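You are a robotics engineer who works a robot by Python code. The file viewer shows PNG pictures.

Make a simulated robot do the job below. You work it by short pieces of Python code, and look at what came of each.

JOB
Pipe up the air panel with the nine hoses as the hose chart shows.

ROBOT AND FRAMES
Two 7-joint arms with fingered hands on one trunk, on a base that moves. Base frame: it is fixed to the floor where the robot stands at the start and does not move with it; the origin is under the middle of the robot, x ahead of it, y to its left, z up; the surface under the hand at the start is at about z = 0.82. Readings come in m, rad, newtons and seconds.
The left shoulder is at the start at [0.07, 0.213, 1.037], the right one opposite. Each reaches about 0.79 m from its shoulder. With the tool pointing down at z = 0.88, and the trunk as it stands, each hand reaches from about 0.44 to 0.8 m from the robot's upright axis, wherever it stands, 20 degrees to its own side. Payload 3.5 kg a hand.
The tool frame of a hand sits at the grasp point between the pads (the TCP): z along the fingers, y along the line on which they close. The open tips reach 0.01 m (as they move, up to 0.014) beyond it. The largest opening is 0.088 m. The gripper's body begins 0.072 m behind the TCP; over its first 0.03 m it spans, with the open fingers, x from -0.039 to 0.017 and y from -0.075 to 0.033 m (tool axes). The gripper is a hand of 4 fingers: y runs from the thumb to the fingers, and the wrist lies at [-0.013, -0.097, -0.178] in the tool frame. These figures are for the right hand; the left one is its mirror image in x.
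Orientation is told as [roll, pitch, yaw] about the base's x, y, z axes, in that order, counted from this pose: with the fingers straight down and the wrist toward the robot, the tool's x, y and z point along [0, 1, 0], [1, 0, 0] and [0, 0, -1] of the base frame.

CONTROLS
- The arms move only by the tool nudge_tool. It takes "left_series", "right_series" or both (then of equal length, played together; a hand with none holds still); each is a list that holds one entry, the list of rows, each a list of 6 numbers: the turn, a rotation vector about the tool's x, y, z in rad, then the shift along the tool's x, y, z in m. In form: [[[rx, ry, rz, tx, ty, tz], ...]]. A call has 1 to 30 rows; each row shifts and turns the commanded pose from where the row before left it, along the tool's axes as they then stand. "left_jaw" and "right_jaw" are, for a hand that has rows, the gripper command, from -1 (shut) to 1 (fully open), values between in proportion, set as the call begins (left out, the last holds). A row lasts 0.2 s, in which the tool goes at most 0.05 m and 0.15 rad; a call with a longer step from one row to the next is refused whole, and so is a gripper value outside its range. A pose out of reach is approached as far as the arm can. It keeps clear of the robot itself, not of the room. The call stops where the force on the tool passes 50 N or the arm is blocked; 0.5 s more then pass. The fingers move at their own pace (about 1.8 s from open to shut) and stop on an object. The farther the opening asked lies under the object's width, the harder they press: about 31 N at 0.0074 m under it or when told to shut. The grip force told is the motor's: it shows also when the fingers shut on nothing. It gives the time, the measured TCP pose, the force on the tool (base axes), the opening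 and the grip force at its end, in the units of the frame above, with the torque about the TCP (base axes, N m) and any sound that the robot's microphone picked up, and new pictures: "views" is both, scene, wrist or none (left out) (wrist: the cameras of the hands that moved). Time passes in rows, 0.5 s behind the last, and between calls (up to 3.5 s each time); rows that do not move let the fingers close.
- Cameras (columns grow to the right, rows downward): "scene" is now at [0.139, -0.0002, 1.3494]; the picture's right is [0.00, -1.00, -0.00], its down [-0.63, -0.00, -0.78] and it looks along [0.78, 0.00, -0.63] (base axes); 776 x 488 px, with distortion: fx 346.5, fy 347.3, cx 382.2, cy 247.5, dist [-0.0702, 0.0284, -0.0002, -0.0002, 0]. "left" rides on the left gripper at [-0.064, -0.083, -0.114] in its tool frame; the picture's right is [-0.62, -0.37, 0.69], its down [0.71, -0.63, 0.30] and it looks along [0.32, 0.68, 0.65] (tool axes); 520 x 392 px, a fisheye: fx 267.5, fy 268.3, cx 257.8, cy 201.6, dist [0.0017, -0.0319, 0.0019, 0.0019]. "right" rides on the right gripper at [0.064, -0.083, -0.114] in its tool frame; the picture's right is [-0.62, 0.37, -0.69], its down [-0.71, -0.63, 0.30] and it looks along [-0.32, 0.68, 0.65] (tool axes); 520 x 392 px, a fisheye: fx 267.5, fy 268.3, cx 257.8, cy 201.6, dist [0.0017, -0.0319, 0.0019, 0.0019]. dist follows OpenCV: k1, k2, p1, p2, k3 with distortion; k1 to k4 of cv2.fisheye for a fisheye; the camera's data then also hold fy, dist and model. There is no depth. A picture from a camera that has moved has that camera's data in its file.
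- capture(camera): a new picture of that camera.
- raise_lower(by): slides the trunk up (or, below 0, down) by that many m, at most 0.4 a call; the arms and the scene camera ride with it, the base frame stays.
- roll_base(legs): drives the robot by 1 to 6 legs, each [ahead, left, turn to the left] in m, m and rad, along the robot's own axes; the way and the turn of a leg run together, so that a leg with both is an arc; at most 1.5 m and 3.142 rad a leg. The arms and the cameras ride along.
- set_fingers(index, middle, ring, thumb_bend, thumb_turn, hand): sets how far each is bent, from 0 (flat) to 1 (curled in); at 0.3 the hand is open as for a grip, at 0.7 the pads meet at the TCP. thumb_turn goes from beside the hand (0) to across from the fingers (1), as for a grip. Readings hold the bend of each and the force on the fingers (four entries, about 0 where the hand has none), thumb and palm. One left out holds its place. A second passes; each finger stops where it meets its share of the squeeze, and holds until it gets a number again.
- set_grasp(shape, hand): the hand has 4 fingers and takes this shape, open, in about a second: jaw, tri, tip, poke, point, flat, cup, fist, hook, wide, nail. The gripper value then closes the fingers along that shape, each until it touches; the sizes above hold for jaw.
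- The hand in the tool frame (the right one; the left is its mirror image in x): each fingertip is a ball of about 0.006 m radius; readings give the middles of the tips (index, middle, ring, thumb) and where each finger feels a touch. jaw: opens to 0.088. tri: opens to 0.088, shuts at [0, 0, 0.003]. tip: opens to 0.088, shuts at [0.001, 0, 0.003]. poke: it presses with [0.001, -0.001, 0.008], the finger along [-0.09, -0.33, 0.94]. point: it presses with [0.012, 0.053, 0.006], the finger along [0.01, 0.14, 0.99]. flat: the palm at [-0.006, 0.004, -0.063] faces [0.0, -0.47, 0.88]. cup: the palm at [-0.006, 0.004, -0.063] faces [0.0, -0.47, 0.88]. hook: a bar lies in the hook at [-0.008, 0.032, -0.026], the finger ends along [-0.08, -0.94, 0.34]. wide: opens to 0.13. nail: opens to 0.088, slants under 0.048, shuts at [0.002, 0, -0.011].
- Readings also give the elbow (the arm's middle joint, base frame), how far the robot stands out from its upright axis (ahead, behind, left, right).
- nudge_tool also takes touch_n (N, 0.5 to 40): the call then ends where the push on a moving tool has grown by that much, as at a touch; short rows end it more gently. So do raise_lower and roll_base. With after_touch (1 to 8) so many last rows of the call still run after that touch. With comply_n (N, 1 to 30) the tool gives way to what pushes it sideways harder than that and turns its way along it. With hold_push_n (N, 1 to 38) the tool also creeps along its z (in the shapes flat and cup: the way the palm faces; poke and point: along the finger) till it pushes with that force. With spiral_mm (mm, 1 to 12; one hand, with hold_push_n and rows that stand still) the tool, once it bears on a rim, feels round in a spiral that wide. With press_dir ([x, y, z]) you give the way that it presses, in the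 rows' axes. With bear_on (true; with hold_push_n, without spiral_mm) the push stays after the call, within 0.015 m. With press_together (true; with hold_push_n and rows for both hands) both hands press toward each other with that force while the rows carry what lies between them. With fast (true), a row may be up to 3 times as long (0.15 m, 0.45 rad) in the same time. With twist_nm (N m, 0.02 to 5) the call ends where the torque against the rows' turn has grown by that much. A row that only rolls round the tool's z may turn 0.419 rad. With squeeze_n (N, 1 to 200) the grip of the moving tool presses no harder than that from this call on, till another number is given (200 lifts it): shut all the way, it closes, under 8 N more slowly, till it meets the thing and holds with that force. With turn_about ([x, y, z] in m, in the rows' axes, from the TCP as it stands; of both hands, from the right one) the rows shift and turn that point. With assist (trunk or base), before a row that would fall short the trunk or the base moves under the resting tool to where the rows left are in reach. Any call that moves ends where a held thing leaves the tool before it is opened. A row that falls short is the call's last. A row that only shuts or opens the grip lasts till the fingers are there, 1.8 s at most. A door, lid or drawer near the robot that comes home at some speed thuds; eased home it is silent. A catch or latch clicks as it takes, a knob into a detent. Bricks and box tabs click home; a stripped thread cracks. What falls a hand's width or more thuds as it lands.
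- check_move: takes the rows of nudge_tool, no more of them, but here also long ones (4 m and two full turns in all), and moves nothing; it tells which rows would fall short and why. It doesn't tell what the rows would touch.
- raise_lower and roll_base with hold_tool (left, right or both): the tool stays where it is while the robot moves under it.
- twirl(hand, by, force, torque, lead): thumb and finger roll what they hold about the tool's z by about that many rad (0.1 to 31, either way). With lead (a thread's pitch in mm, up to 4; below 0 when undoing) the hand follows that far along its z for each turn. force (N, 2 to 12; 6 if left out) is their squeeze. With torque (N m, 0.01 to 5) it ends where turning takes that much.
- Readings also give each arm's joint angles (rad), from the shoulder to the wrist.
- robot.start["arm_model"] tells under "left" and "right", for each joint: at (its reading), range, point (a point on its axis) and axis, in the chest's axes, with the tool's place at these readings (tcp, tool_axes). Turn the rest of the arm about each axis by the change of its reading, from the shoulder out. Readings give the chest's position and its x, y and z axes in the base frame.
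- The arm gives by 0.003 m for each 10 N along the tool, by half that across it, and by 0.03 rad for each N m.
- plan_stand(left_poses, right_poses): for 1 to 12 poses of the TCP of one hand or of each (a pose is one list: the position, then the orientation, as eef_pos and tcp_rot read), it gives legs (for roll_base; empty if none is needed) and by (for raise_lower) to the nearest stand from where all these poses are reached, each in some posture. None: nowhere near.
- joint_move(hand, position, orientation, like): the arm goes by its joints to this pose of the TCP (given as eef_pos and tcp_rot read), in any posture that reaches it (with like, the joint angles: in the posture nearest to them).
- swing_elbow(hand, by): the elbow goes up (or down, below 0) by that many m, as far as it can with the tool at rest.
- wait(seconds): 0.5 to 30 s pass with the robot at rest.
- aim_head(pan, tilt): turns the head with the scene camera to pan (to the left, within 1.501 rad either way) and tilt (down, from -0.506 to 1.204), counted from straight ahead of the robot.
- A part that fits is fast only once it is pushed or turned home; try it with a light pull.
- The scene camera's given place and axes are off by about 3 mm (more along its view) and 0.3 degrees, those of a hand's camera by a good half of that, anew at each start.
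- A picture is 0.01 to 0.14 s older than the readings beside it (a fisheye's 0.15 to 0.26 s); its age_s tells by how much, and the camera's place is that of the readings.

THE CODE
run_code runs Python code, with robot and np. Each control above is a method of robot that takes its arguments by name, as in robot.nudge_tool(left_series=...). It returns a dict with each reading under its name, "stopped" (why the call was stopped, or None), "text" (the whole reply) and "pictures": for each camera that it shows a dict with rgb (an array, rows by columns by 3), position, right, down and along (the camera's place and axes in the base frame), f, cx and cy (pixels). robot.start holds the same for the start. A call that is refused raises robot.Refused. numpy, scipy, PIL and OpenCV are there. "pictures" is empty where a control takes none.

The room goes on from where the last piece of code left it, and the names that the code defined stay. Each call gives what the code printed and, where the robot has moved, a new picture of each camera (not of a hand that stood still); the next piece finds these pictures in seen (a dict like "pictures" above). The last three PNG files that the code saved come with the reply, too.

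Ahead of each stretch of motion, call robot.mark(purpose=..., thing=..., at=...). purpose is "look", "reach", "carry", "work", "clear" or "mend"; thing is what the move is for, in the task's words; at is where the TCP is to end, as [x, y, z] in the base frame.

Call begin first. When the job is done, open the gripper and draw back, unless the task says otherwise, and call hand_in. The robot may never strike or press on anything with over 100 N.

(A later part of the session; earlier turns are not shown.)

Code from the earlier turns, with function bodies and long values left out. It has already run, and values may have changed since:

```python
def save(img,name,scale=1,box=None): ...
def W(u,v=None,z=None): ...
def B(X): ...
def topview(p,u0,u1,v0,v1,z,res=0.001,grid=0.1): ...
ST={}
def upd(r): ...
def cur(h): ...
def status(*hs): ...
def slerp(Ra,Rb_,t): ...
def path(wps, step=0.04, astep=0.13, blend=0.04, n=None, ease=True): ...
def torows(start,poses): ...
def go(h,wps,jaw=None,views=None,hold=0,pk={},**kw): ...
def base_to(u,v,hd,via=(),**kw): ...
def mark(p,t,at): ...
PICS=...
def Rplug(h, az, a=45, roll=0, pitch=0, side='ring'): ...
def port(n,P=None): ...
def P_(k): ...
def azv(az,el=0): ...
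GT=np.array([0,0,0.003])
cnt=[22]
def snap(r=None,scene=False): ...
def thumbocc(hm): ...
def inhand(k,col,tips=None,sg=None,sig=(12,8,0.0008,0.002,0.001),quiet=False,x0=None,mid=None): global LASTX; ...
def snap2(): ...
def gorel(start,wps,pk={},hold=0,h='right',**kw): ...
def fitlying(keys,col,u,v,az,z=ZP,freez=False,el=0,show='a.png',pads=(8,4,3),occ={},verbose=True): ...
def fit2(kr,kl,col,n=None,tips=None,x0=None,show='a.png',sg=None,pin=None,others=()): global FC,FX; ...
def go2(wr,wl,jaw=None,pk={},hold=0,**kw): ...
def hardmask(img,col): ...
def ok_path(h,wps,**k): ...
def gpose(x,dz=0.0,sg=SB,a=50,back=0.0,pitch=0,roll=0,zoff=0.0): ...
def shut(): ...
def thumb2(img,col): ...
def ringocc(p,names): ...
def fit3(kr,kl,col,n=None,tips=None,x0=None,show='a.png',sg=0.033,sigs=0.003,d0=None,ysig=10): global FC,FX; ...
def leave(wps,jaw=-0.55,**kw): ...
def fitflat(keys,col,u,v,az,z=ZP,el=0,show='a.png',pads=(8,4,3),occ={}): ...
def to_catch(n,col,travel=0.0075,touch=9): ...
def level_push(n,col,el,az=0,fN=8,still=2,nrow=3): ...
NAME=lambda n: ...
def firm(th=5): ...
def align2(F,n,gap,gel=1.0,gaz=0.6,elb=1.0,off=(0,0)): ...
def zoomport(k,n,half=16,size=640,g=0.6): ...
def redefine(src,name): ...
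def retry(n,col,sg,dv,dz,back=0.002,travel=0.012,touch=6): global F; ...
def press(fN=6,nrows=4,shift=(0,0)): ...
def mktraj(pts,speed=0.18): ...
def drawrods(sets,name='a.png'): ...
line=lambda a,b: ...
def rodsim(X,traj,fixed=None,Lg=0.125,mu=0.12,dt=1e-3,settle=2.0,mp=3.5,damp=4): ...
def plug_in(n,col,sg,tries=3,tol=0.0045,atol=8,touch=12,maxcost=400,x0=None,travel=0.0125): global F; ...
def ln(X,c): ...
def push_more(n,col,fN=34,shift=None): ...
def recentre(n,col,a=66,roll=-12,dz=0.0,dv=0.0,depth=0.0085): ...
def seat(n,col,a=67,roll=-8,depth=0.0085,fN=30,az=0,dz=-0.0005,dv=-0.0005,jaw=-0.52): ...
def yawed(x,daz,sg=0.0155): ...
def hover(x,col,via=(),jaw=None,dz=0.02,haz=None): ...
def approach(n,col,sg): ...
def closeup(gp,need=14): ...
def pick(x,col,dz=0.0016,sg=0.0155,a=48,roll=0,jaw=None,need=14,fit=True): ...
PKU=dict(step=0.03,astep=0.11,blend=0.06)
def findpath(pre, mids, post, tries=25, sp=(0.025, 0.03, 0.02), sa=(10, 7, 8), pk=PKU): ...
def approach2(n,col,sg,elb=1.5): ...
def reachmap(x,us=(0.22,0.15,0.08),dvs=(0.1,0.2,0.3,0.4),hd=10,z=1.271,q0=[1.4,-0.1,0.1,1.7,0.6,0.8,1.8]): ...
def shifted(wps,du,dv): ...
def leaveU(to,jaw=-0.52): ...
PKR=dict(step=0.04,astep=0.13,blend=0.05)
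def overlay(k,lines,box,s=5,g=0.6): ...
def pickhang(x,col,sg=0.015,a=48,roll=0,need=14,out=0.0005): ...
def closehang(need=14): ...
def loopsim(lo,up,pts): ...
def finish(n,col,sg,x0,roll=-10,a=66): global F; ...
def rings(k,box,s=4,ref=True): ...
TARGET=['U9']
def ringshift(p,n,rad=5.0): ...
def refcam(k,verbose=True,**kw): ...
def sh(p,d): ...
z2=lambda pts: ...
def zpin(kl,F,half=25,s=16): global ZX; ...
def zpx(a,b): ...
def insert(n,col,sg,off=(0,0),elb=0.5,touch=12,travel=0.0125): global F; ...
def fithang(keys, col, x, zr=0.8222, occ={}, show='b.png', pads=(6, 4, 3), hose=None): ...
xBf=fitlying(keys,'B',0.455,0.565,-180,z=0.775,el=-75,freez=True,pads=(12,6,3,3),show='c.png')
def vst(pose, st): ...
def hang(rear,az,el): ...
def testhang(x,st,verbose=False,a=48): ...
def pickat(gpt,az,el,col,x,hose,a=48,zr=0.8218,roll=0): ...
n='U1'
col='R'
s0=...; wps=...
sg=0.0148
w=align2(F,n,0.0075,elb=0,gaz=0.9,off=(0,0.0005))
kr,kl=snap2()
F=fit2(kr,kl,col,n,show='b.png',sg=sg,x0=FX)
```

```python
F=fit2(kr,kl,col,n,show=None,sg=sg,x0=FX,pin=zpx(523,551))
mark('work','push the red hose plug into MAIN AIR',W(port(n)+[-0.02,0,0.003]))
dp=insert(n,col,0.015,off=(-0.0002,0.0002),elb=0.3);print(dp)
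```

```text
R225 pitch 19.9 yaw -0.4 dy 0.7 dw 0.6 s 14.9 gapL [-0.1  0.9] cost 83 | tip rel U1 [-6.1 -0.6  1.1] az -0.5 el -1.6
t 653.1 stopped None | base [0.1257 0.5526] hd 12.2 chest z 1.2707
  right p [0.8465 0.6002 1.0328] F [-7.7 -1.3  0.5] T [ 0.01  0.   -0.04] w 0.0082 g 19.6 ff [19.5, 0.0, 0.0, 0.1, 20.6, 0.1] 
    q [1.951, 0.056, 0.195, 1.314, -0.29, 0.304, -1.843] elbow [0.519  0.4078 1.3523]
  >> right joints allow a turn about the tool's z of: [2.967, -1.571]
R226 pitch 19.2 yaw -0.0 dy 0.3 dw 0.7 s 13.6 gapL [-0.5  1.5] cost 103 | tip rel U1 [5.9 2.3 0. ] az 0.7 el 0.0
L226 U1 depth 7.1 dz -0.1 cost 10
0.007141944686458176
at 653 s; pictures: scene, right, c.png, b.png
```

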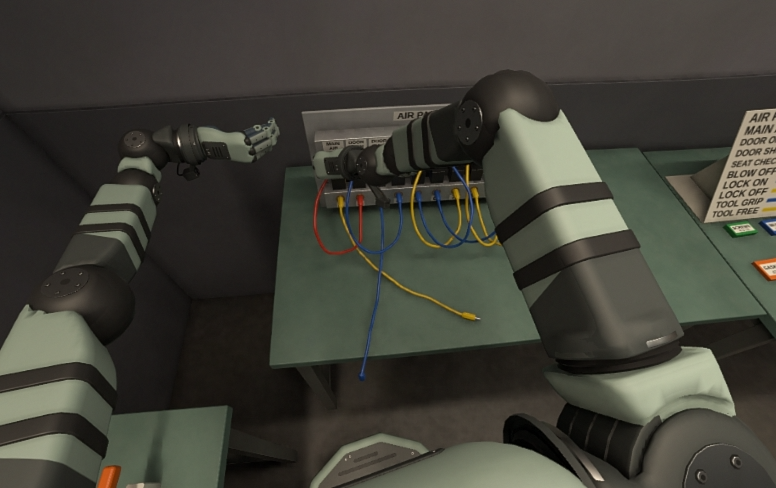

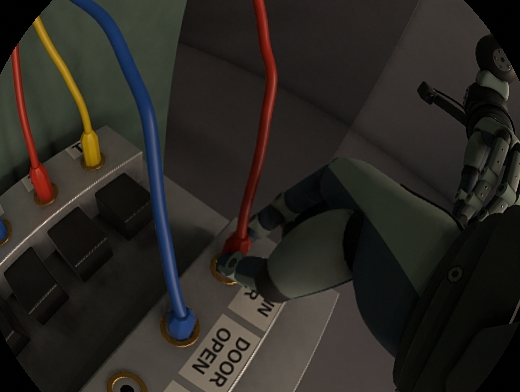

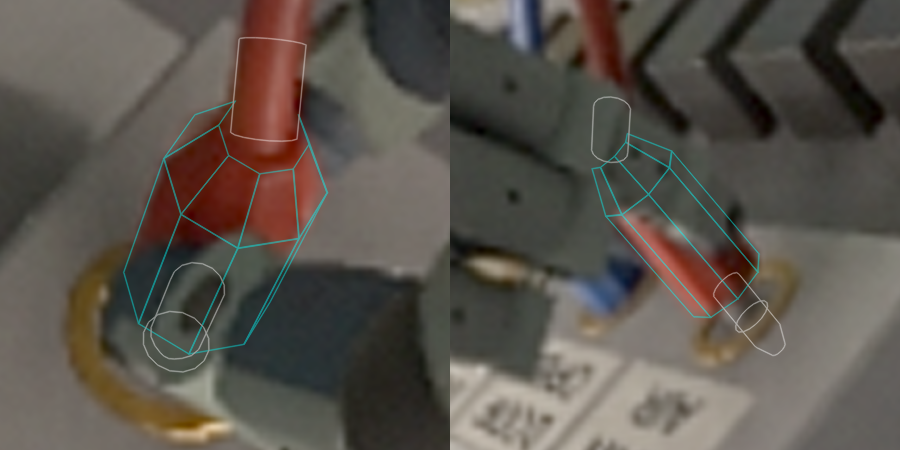

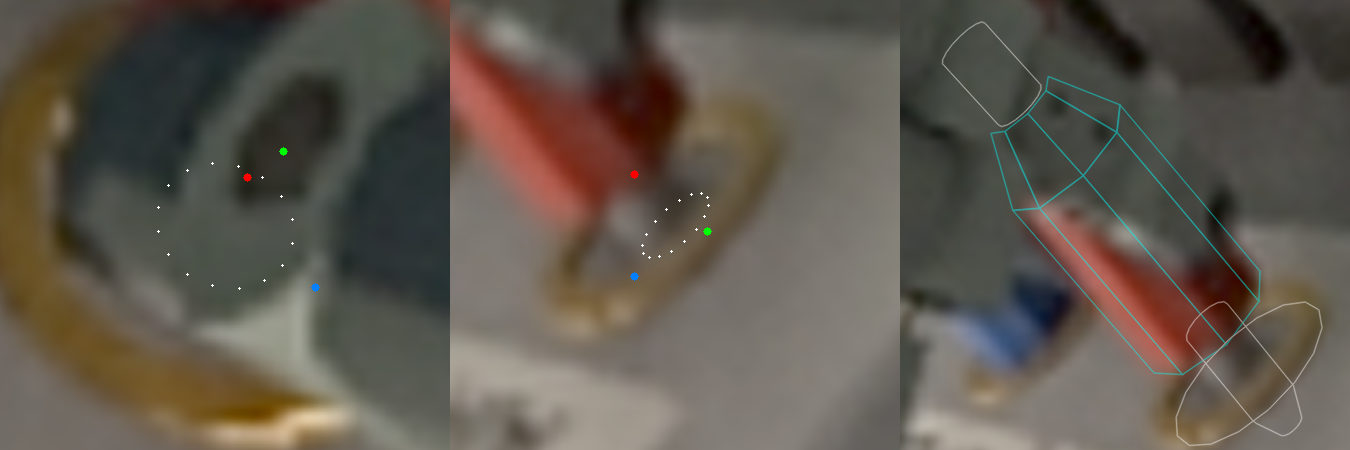

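```python
ok=seat(n,col,roll=-10,a=66);print(ok)
```

```text
regrip err [-0.0008  0.0002 -0.0002] None
L227 U1 depth 6.6 dz 0.3 cost 11
w 0.0001 [0.1, 0.0, 0.0, 0.2, 0.3, 0.0] [None, None, None, [-0.0013, -0.0049, 0.0077]] err [-0.0007 -0.0003 -0.0006] [-2.1902  0.3213  0.7   ]
t 658.4 stopped None | base [0.1257 0.5526] hd 12.2 chest z 1.27
  right p [0.8402 0.5971 1.0265] F [-18.7  -2.5   0.8] T [ 0.04 -0.05 -0.08] w 0.0001 g 12.3 ff [4.2, 0.1, 0.0, 0.0, 12.1, 0.0] 
    q [1.929, 0.037, 0.178, 1.356, -0.3, 0.449, -1.929] elbow [0.5209 0.4162 1.3508]
  >> right joints allow a turn about the tool's z of: [2.967, -1.222]
  >> heard: snap
[ 0.0145 -0.0017 -0.0026] [[0.0013, 0.0069, 0.0051], [-0.0063, -0.0027, -0.044], [-0.0208, -0.0055, -0.0497], [0.0018, -0.0075, 0.003]]
L228 U1 depth 13.0 dz 1.0 cost 14
True
at 659 s; pictures: scene, right, c.png, b.png
```

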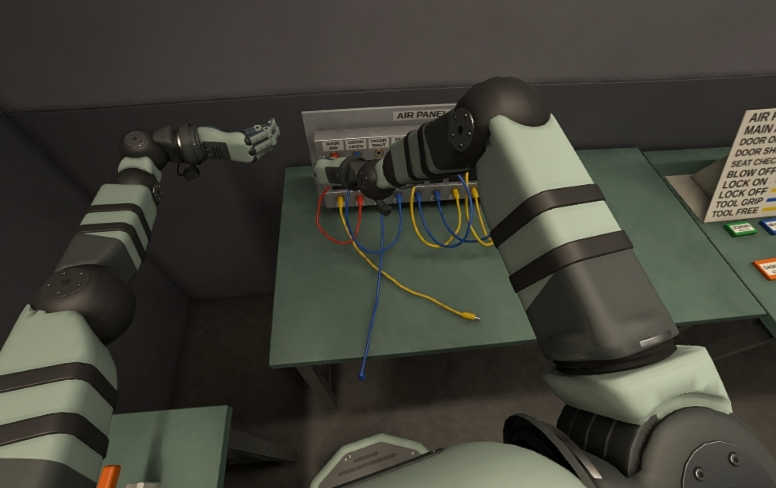

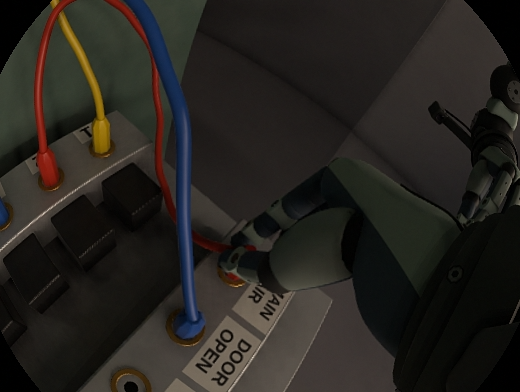

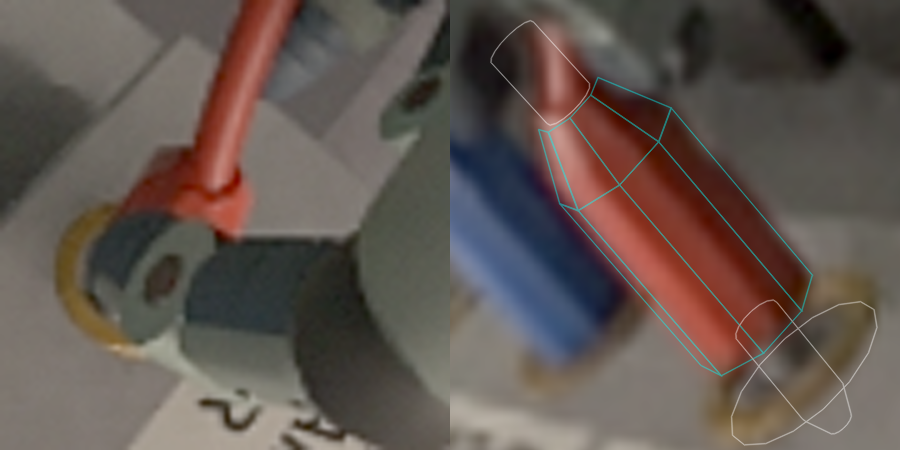

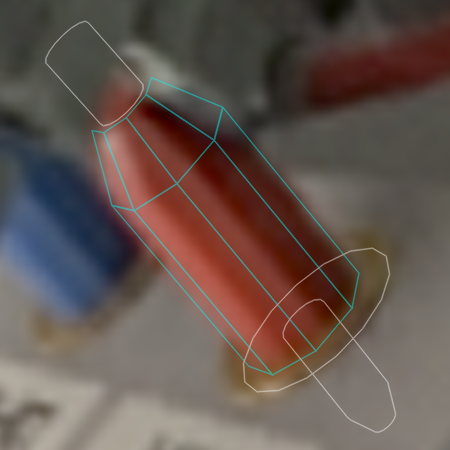

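```python
for q,p_ in PICS.items():
    al=B(np.array(p_['along']));az_=np.degrees(np.arctan2(al[1],al[0]))
    if q[0] not in 'RL' and abs(az_)>30: print(q,np.round(B(np.array(p_['position'])),2),round(az_),round(np.degrees(np.arcsin(al[2]))))
print([k_ for k_ in ST if 'stand' in k_ or 'out' in k_]);print({k_:ST[k_] for k_ in ST if 'stand' in k_ or 'out' in k_})
k=snap(scene=True);ks='S%d'%cnt[0]
im=topview(P_(ks),0.0,0.7,0.4,1.3,0.82);save(im,'a.png')
```

```text
S1 [ 0.12 -0.04  1.35] -39 -41
S4 [0.25 0.45 1.5 ] 82 -49
['stands out', "right joints allow a turn about the tool's z of", "left joints allow a turn about the tool's z of"]
{'stands out': [0.722, 0.265, 0.292, 0.272], "right joints allow a turn about the tool's z of": [2.967, -1.222], "left joints allow a turn about the tool's z of": [0.873, -3.665]}
at 659 s; pictures: a.png
```

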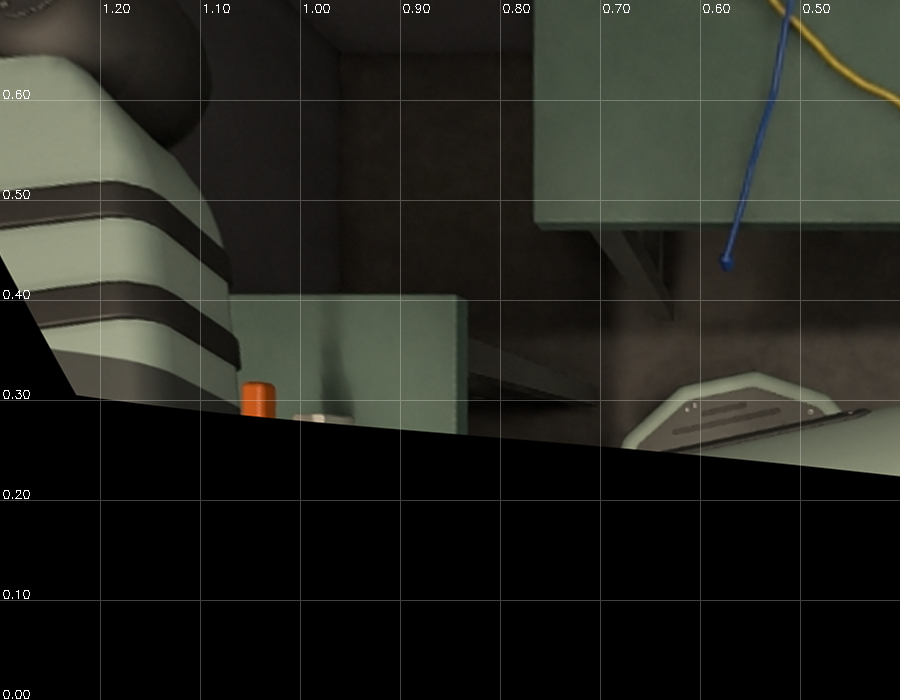

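```python
save(PICS['S4']['rgb'],'a.png')
save(topview(P_('S4'),-0.5,0.7,0.3,1.4,0.80),'b.png')
xBf=fitlying(['S190','S201','S212',ks] if 'S212' in PICS else ['S190','S201',ks],'B',*xBf[:3],z=xBf[3],el=xBf[4],freez=True,pads=(6,3,3),show='c.png');print(np.array(xBf[[0,1,3]])-azv(xBf[2],xBf[4])*0.03)
```

```text
plug [   0.4433    0.5736 -211.3282    0.7858  -90.9492    7.6554   69.209 ] cost 103
[0.4429 0.5739 0.8158]
at 659 s; pictures: a.png, b.png, c.png
```

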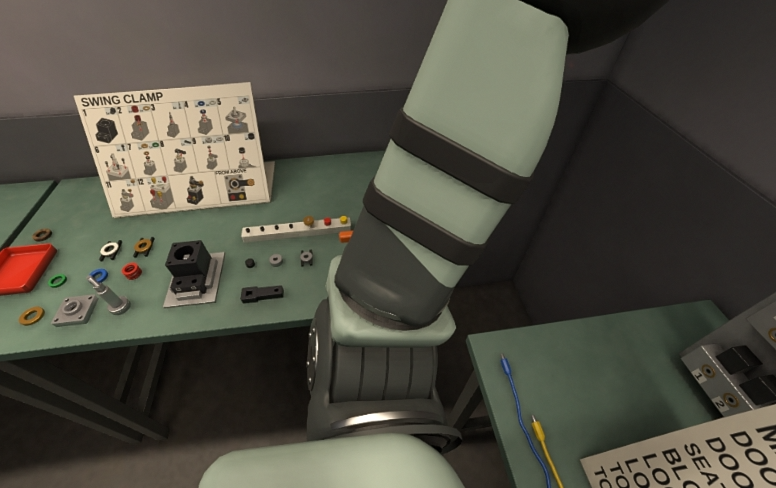

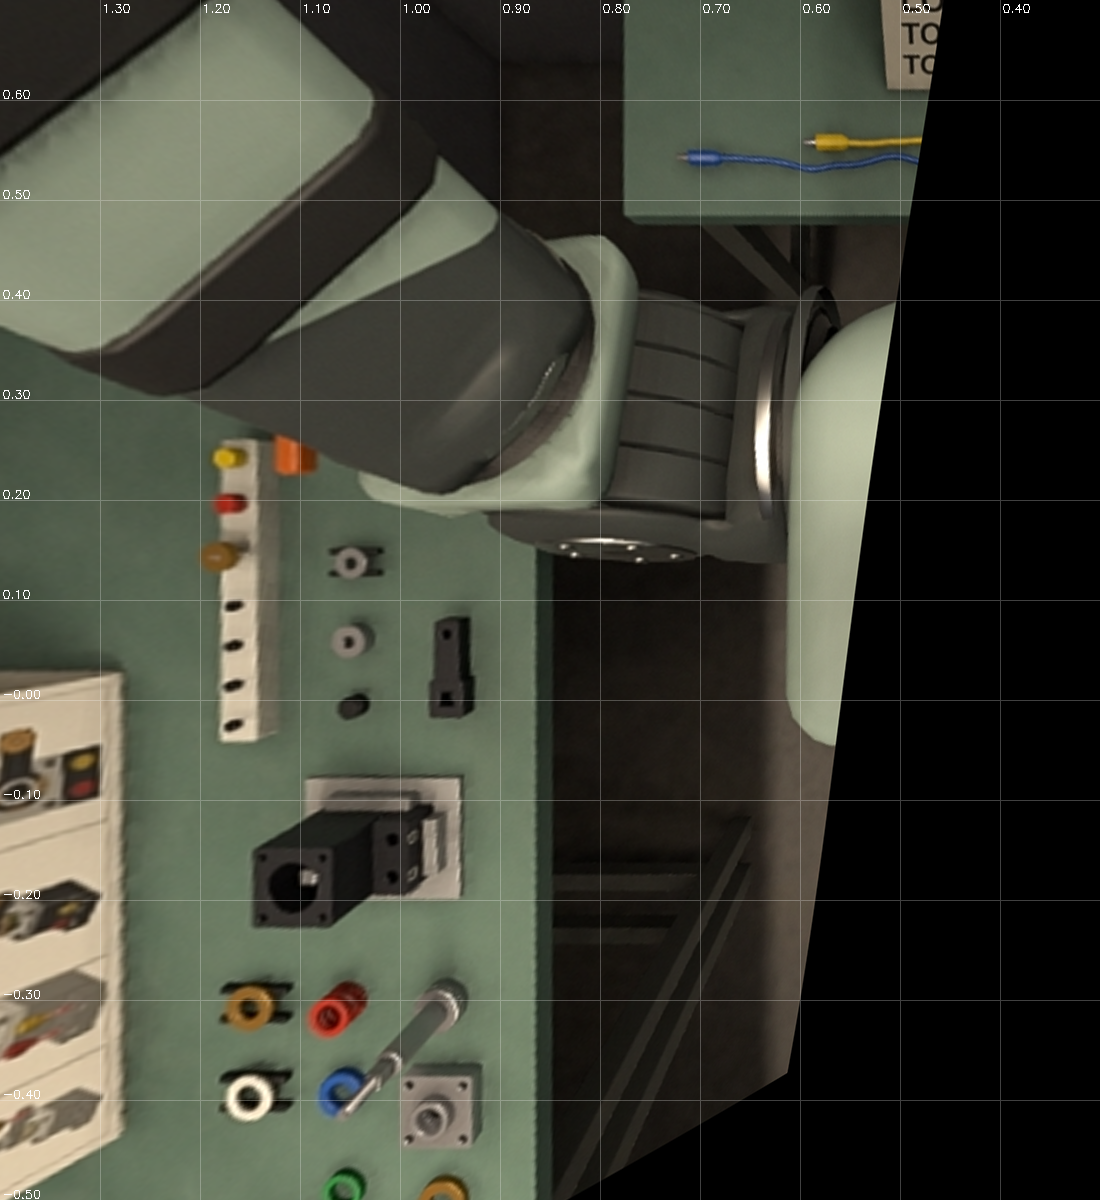

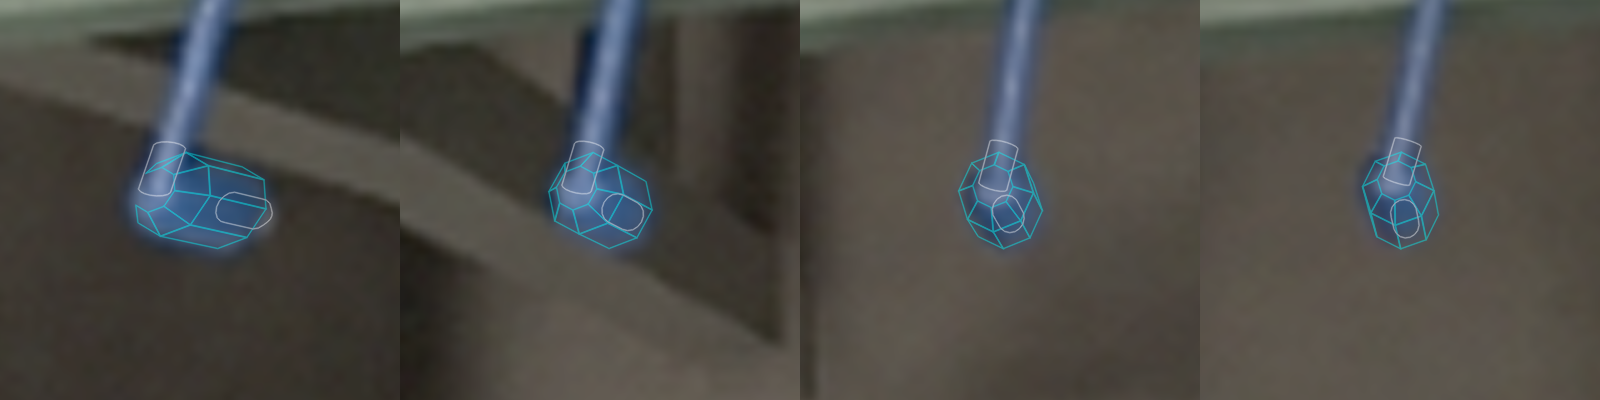

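```python
n='U4';col='B';TARGET[0]=n
rear=np.array([0.443,0.574,0.817]);gpt=rear+[0,0,-0.013]
s0=cur('right');p=B(s0[0])
a1=(W(0.80,p[1]-0.008,1.08),slerp(s0[1],Rplug('right',-15,48),0.5))
a2=(W(0.74,0.55,1.085),Rplug('right',-25,48))
for st in((0.03,0.545,12),(0.0,0.545,12),(-0.03,0.545,12)):
  for el in(-80,-86):
    out=[]
    for az in(-105,-115,-125,-135,-150):
        Rm=Rplug('right',az,48,pitch=el);g=(W(gpt)-Rm@GT,Rm);hv=(g[0]-g[1][:,2]*0.035,g[1])
        m=(W(0.51,0.53,0.95),Rplug('right',-80,48,pitch=-40))
        out.append((az,ok_path('right',[a1,a2,vst(m,st),vst(hv,st),vst(g,st)],step=0.04,blend=0.01)))
    print(st,el,out)
```

```text
(0.03, 0.545, 12) -80 [(-105, True), (-115, True), (-125, True), (-135, True), (-150, False)]
(0.03, 0.545, 12) -86 [(-105, True), (-115, True), (-125, True), (-135, False), (-150, False)]
(0.0, 0.545, 12) -80 [(-105, True), (-115, True), (-125, True), (-135, True), (-150, True)]
(0.0, 0.545, 12) -86 [(-105, True), (-115, True), (-125, True), (-135, True), (-150, False)]
(-0.03, 0.545, 12) -80 [(-105, True), (-115, True), (-125, True), (-135, True), (-150, True)]
(-0.03, 0.545, 12) -86 [(-105, True), (-115, True), (-125, True), (-135, True), (-150, True)]
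at 659 s; pictures: scene
```

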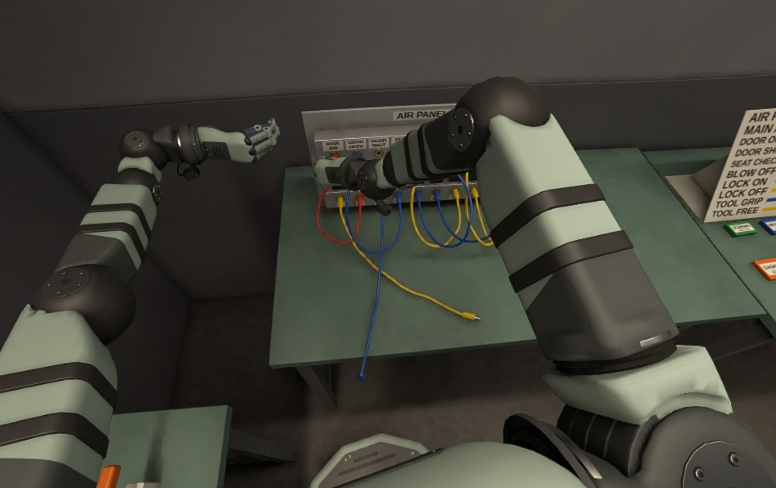

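```python
def leave2(wps,jaw=-0.52,**kw):
    s0=cur('right');Fu=-B(ST['right_contact_force'])[0];un=max(Fu,0)*0.0005
    c0=(s0[0]+W(un,0,0),s0[1])
    w1=(s0[0]+W(-0.001,0,0),s0[1]);w1b=(s0[0]+W(-0.012,0,0.002),s0[1]);w2=(s0[0]+W(-0.022,0,0.02),s0[1])
    rows=torows(c0,path([c0,w1],n=2,ease=False)+path([w1,w1b],n=2,ease=False)+path([w1b,w2]+list(wps),step=0.035,blend=0.03))
    r=upd(robot.nudge_tool(right_series=[rows],right_jaw=jaw,squeeze_n=20,**kw))
    if r['stopped']: print('STOPPED',r['stopped'])
    return r
st=(0.0,0.545,12)
Rm=Rplug('right',-130,48,pitch=-85);g=(W(gpt)-Rm@GT,Rm);hv=(g[0]-g[1][:,2]*0.035,g[1])
a1=(W(0.785,p[1]-0.008,1.08),slerp(s0[1],Rplug('right',-15,48),0.5))
a2=(W(0.72,0.55,1.07),Rplug('right',-35,48,pitch=-8))
print(ok_path('right',[a1,a2]))
mark('clear','red hose plug in MAIN AIR',a2[0])
r=leave2([a1,a2]);status('right')
if not r['stopped']:
    mark('reach','free plug of the blue hose from port 3',g[0])
    r=base_to(*st);status('right')
    k=snap(r,scene=True);ks='S%d'%cnt[0]
```

```text
True
t 661.9 stopped None | base [0.1259 0.5526] hd 12.2 chest z 1.2708
  right p [0.7205 0.5498 1.0732] F [ 0.5  0.2 -0.1] T [0.   0.03 0.01] w 0.0209 g 0.2 ff [0.0, 0.0, 0.0, 0.1, 0.0, 0.0] 
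    q [2.306, 0.103, 0.525, 1.936, 0.539, 0.51, -0.902] elbow [0.4698 0.3918 1.4496]
  >> right joints allow a turn about the tool's z of: [1.047, -1.92]
t 663.7 stopped None | base [0.0003 0.5459] hd 11.8 chest z 1.2709
  right p [0.5955 0.5426 1.074 ] F [-0.6  0.7 -0.6] T [ 0.02 -0.01  0.  ] w 0.0209 g 0.0 ff [0.0, 0.0, 0.0, 0.1, 0.0, 0.0] 
    q [2.306, 0.105, 0.525, 1.934, 0.534, 0.511, -0.904] elbow [0.3467 0.3833 1.4498]
at 664 s; pictures: scene, right, left
```

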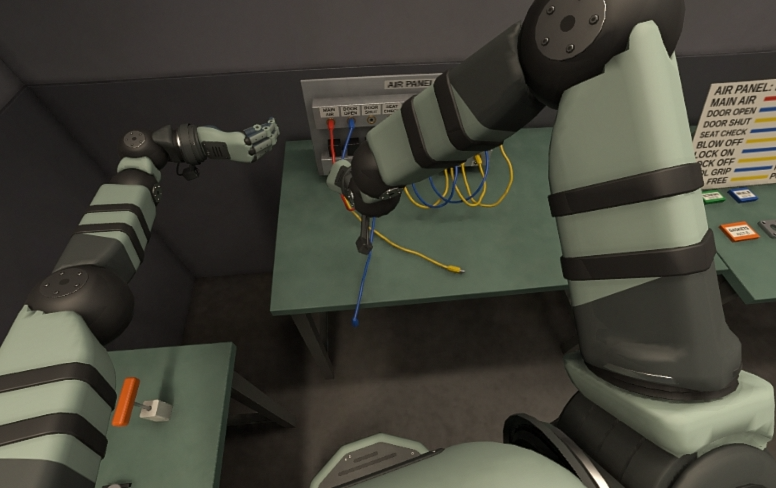

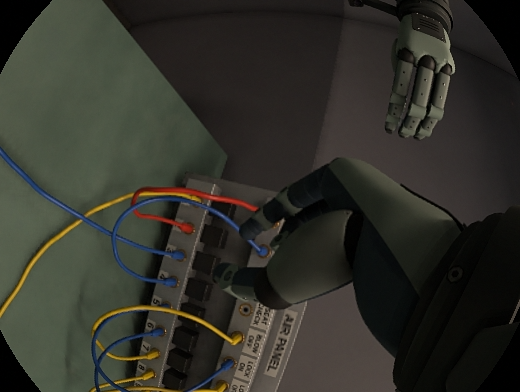

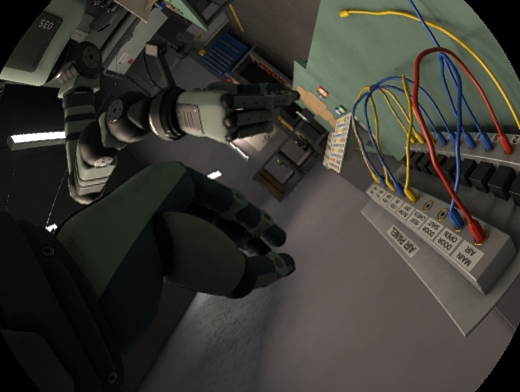

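```python
wps=findpath([],[(0.50,0.535,0.95,-80,-42,0)],[hv],pk=PKR)
if wps:
    r=go('right',wps,pk=PKR,hold=2);status('right')
    k=snap()
    x=hang(rear,-190,-88)
    x1=fithang([k,ks,'S201'],col,x,zr=None,hose=(-190,-15),pads=(12,6,3,3),show='a.png')
    x2=fithang([k],col,x1,hose=(-190,-15),zr=0.817)
```

```text
try 0 [array([0.5  , 0.535, 0.95 ])]
t 668.4 stopped None | base [0.0004 0.5458] hd 11.7 chest z 1.2733
  right p [0.4287 0.5553 0.834 ] F [ 0.4  0.2 -0.1] T [ 0.01 -0.03  0.03] w 0.0209 g 0.1 ff [0.0, 0.0, 0.0, 0.1, 0.0, 0.0] 
    q [1.377, -0.283, 0.51, 1.777, 1.482, 0.935, 2.115] elbow [0.3564 0.4984 1.1927]
  >> right joints allow a turn about the tool's z of: [3.84, 0.0]
rear [   0.4454    0.5747    0.8144 -188.4912  -88.8591 -200.1532  -13.3989] front [0.4449 0.5748 0.7844] cost 185
rear [   0.4437    0.5749    0.817  -199.1874  -89.9892 -200.1542  -45.8789] front [0.4437 0.5749 0.787 ] cost 110
at 668 s; pictures: scene, right, a.png, b.png
```

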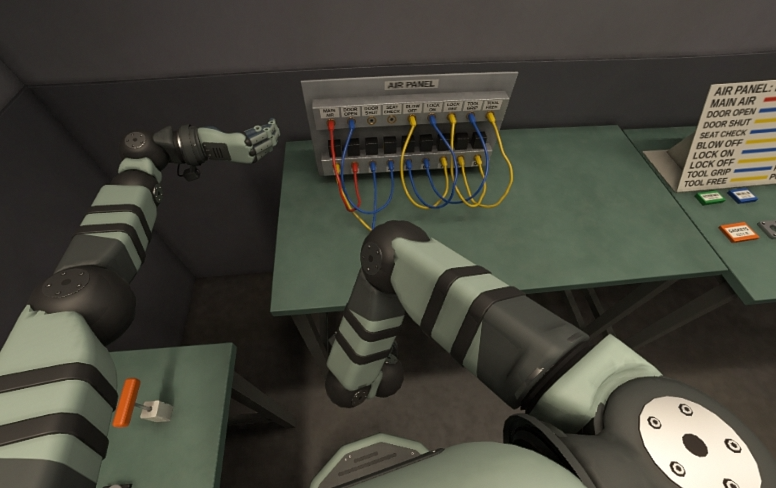

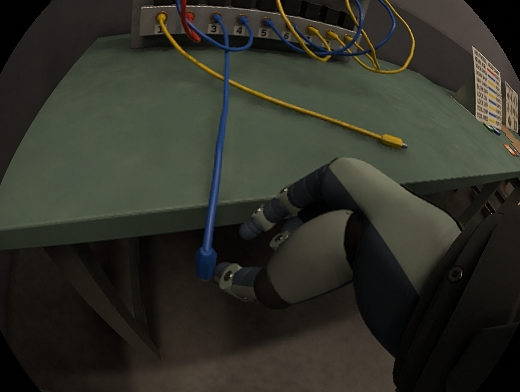

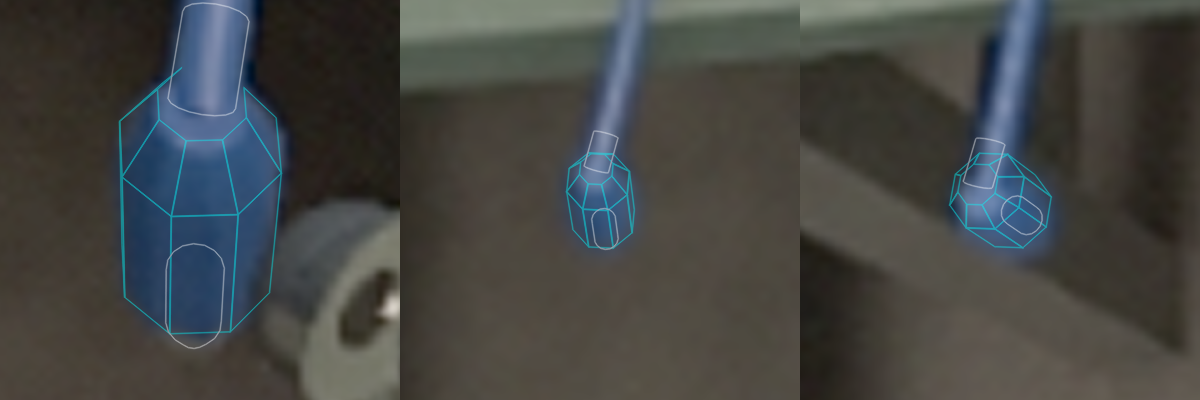

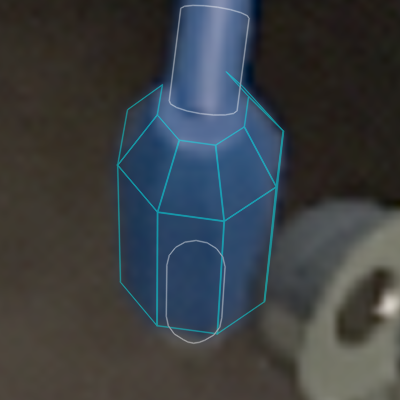

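```python
k0=k
x3=pickat(np.array([0.4434,0.5745,0.8042]),-130,-84,col,x2,(-195,-15),zr=0.817)
k='R%d'%cnt[0]
x4=fithang([k0,k],col,x3,zr=None,hose=(-195,-15),occ={k:thumbocc(hardmask(PICS[k]['rgb'],col))},show='a.png')
tp,tR=cur('right');print('grip point in tool',np.round(tR.T@(W(np.array([x4[0],x4[1],x4[3]])-azv(x4[2],x4[4])*0.016)-tp),4));status('right')
```

```text
aim err [-0.0023  0.0005 -0.0006] F [-1.2799 -0.2277 -0.3   ] [0.1, 0.1, 0.0, 0.0, 0.1, 0.1] None
rear [   0.4428    0.5762    0.8168 -203.7817  -89.8607 -193.248   -37.0592] front [0.4427 0.5763 0.7868] cost 46
grip point in tool [0.0013 0.0005 0.0048] axis [-0.58  0.    0.81]
rear [   0.4469    0.5741    0.8115 -206.0283  -88.4835 -196.464   -13.7014] front [0.4461 0.5744 0.7815] cost 196
grip point in tool [-0.0011  0.0047  0.0096]
t 669.9 stopped None | base [0.0004 0.5458] hd 11.7 chest z 1.2733
  right p [0.4399 0.5736 0.806 ] F [-1.3 -0.2 -0.3] T [-0.03 -0.02 -0.01] w 0.0209 g 0.0 ff [0.1, 0.1, 0.0, 0.0, 0.1, 0.1] 
    q [1.347, -0.291, 0.494, 1.616, 1.283, 0.899, 1.869] elbow [0.3562 0.5034 1.1832]
  >> right joints allow a turn about the tool's z of: [3.84, -0.524]
at 670 s; pictures: scene, right, b.png, a.png
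```

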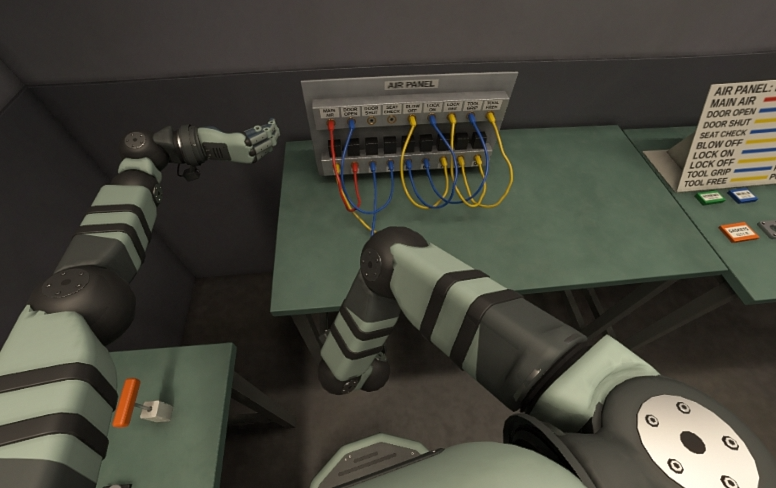

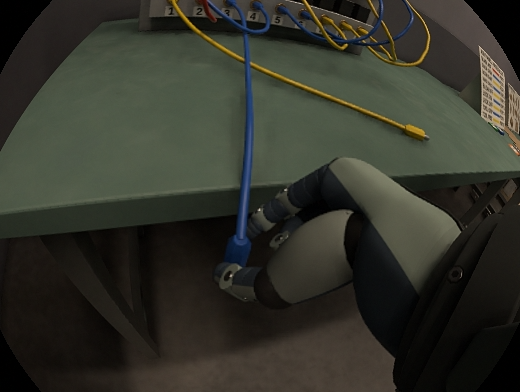

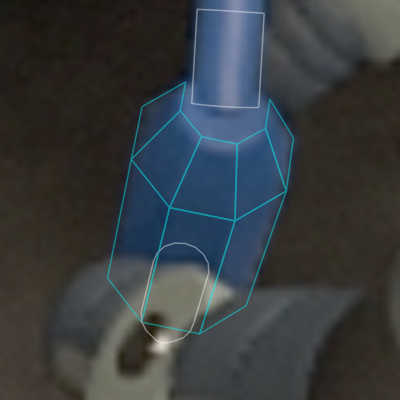

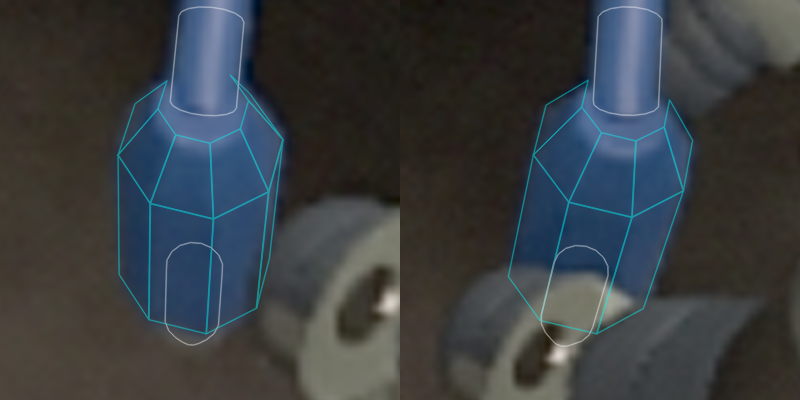

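```python
s0=cur('right')
r=upd(robot.nudge_tool(right_series=[torows(s0,[(s0[0]+W(0.0016,-0.0002,-0.0026),s0[1])])+[[0.]*6]],right_jaw=-1,squeeze_n=20))
for i in range(3):
    print('  g',ST['right_grip_force'],ST['right_finger forces'])
    if firm(14): break
    r=upd(robot.nudge_tool(right_series=[[[0.]*6]]))
status('right');print(ST['right_fingertips'],ST['right_touch'])
k=snap();ct,tt,im=inhand(k,col,sg=0.016,sig=(12,3,0.0008,0.002,0.003),x0=[14,0,0,0.0,0.016,0,-30,-40]);save(im,'a.png')
```

```text
g 20.5 [4.3, 0.1, 0.0, 0.0, 3.9, 0.1]
  g 20.1 [19.1, 0.0, 0.1, 0.0, 19.3, 0.0]
t 671.5 stopped None | base [0.0004 0.5458] hd 11.7 chest z 1.2714
  right p [0.4438 0.5731 0.8031] F [-0.4  0.   0. ] T [-0.    0.01  0.01] w 0.0064 g 20.1 ff [19.1, 0.0, 0.1, 0.0, 19.3, 0.0] 
    q [1.342, -0.271, 0.51, 1.607, 1.278, 0.915, 1.84] elbow [0.3544 0.4995 1.1835]
  >> right joints allow a turn about the tool's z of: [3.84, -0.698]
[[0.0007, 0.0066, 0.0034], [-0.0071, -0.0031, -0.0457], [-0.0213, -0.0062, -0.0516], [0.0001, -0.0121, 0.0021]] [[0.001, 0.0059, 0.004], None, None, [0.0005, -0.008, 0.0015]]
R233 pitch 11.8 yaw -2.5 dy 1.0 dw -1.0 s 13.8 roll 2 hose -6 2 cost 32 sd [0.9 1.8] tip [-17.6  -3.   23.9]
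at 672 s; pictures: scene, right, a.png
```

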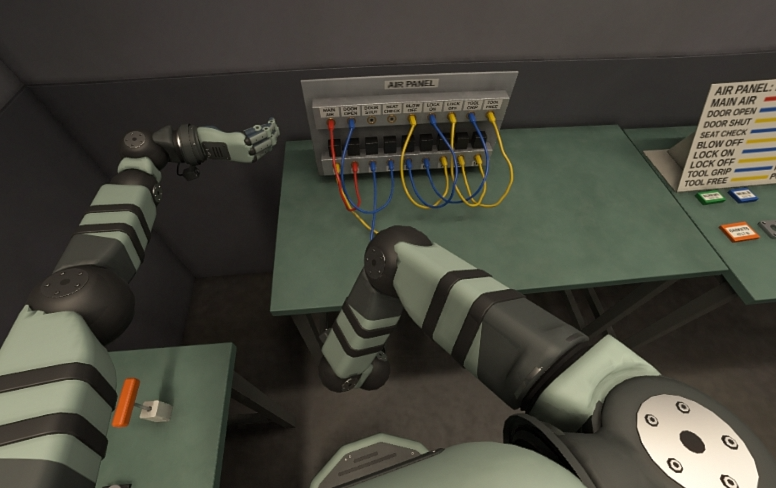

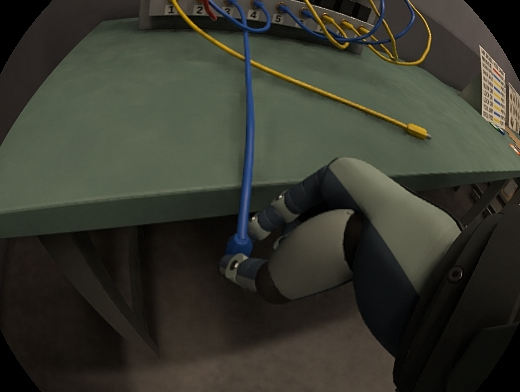

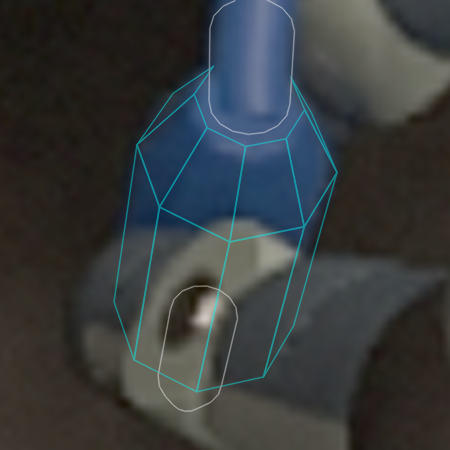

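```python
st=(0.145,0.425,10)
s0=cur('right')
up=(s0[0]+W(0.003,0,0.05),Rplug('right',-122,48,pitch=-72))
mid=(W(0.485,0.565,0.95),Rplug('right',-62,48,pitch=-15))
endp=(W(0.785,port(n)[1]-0.008,1.055),Rplug('right',0,52,pitch=3,roll=-8))
m2=(W(0.70,0.44,1.06),Rplug('right',-22,48,pitch=6,roll=-5))
print(ok_path('right',[up,mid],**PKU),ok_path('right',[up,mid,vst(m2,st),vst(endp,st)],**PKU))
mark('carry','free plug of the blue hose from port 3 to SEAT CHECK',W(port(n)+[-0.02,0,0.005]))
if ok_path('right',[up,mid],**PKU):
    r=go('right',[up,mid],pk=PKU);status('right');print(ST['right_fingertips'])
    if firm(12) and not r['stopped']:
        r=base_to(*st);status('right');print(ST['right_fingertips'])
```

```text
True True
t 675.4 stopped None | base [0.0004 0.5458] hd 11.7 chest z 1.2691
  right p [0.4836 0.5654 0.9508] F [0.1 0.  0. ] T [-0.01  0.04 -0.03] w 0.0057 g 19.6 ff [19.7, 0.0, 0.0, 0.0, 19.5, 0.1] 
    q [1.941, -0.265, 0.71, 1.874, 1.21, 0.469, 0.101] elbow [0.3574 0.5006 1.3491]
  >> right joints allow a turn about the tool's z of: [0.349, -2.443]
[[0.0007, 0.0066, 0.0034], [-0.0071, -0.0014, -0.0489], [-0.0223, -0.0036, -0.0557], [0.0001, -0.0121, 0.0021]]
t 677.5 stopped None | base [0.1449 0.4238] hd 10.5 chest z 1.2682
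  right p [0.6299 0.4281 0.9507] F [-1.   0.2 -0.5] T [-0.02  0.02  0.  ] w 0.0057 g 19.8 ff [19.5, 0.0, 0.1, 0.1, 19.6, 0.0] 
    q [1.939, -0.265, 0.709, 1.874, 1.21, 0.469, 0.103] elbow [0.5016 0.368  1.3503]
[[0.0007, 0.0066, 0.0034], [-0.0071, -0.0014, -0.0489], [-0.0223, -0.0036, -0.0557], [-0.001, -0.0117, 0.0023]]
at 678 s; pictures: scene, right, left
```

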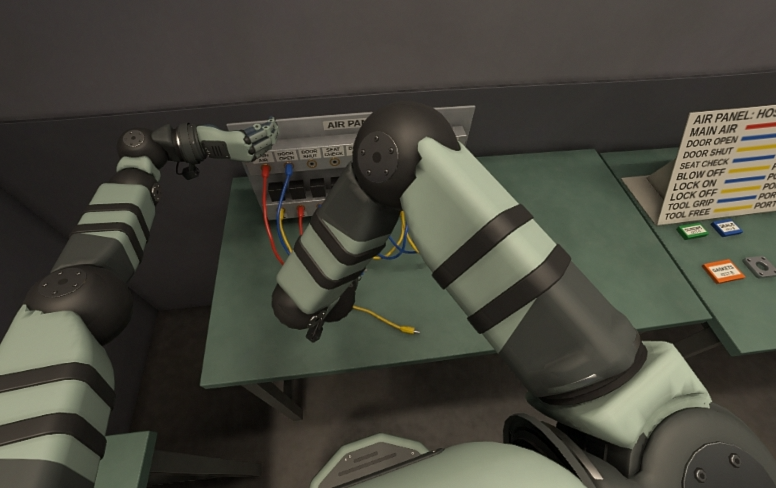

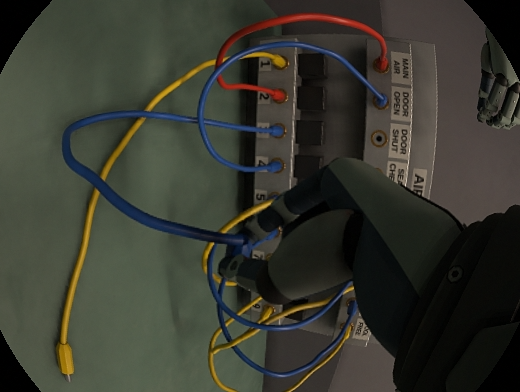

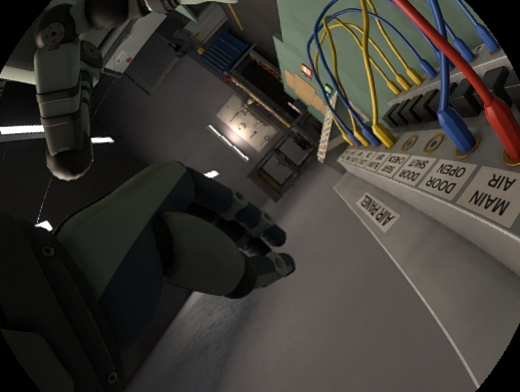

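```python
wps=findpath([],[(0.665,0.435,1.035,-35,3,-3),(0.735,0.44,1.072,-10,8,-6)],[endp])
if wps:
    r=go('right',wps,pk=PKU,hold=1);status('right');print(ST['right_fingertips'])
    H0=-20;HS=20
    kr,kl=snap2()
    F=fit2(kr,kl,col,n,sg=0.015,x0=[13,0,0,0.0,0.015,0,-20,0,0,0],show='b.png');zpin(kl,F)
```

```text
try 0 [array([0.665, 0.435, 1.035]), array([0.735, 0.44 , 1.072])]
t 680.9 stopped None | base [0.1448 0.4239] hd 10.5 chest z 1.2686
  right p [0.7839 0.4403 1.0552] F [-0.   0.6  0.5] T [ 0.02  0.   -0.01] w 0.0059 g 19.9 ff [19.6, 0.0, 0.2, 0.0, 19.6, 0.0] 
    q [2.187, 0.147, 0.278, 1.763, -0.208, 0.428, -1.892] elbow [0.5129 0.2384 1.4189]
  >> right joints allow a turn about the tool's z of: [2.793, -1.222]
[[0.0007, 0.0066, 0.0034], [-0.0071, -0.0014, -0.0489], [-0.0223, -0.0036, -0.0557], [-0.001, -0.0117, 0.0023]]
R234 pitch 14.8 yaw 1.0 dy 2.4 dw -0.2 s 16.5 gapL [-0.8 -0.6] cost 475 | tip rel U4 [-51.   -6.9  25. ] az 0.8 el 0.2
at 681 s; pictures: scene, right, b.png, a.png
```

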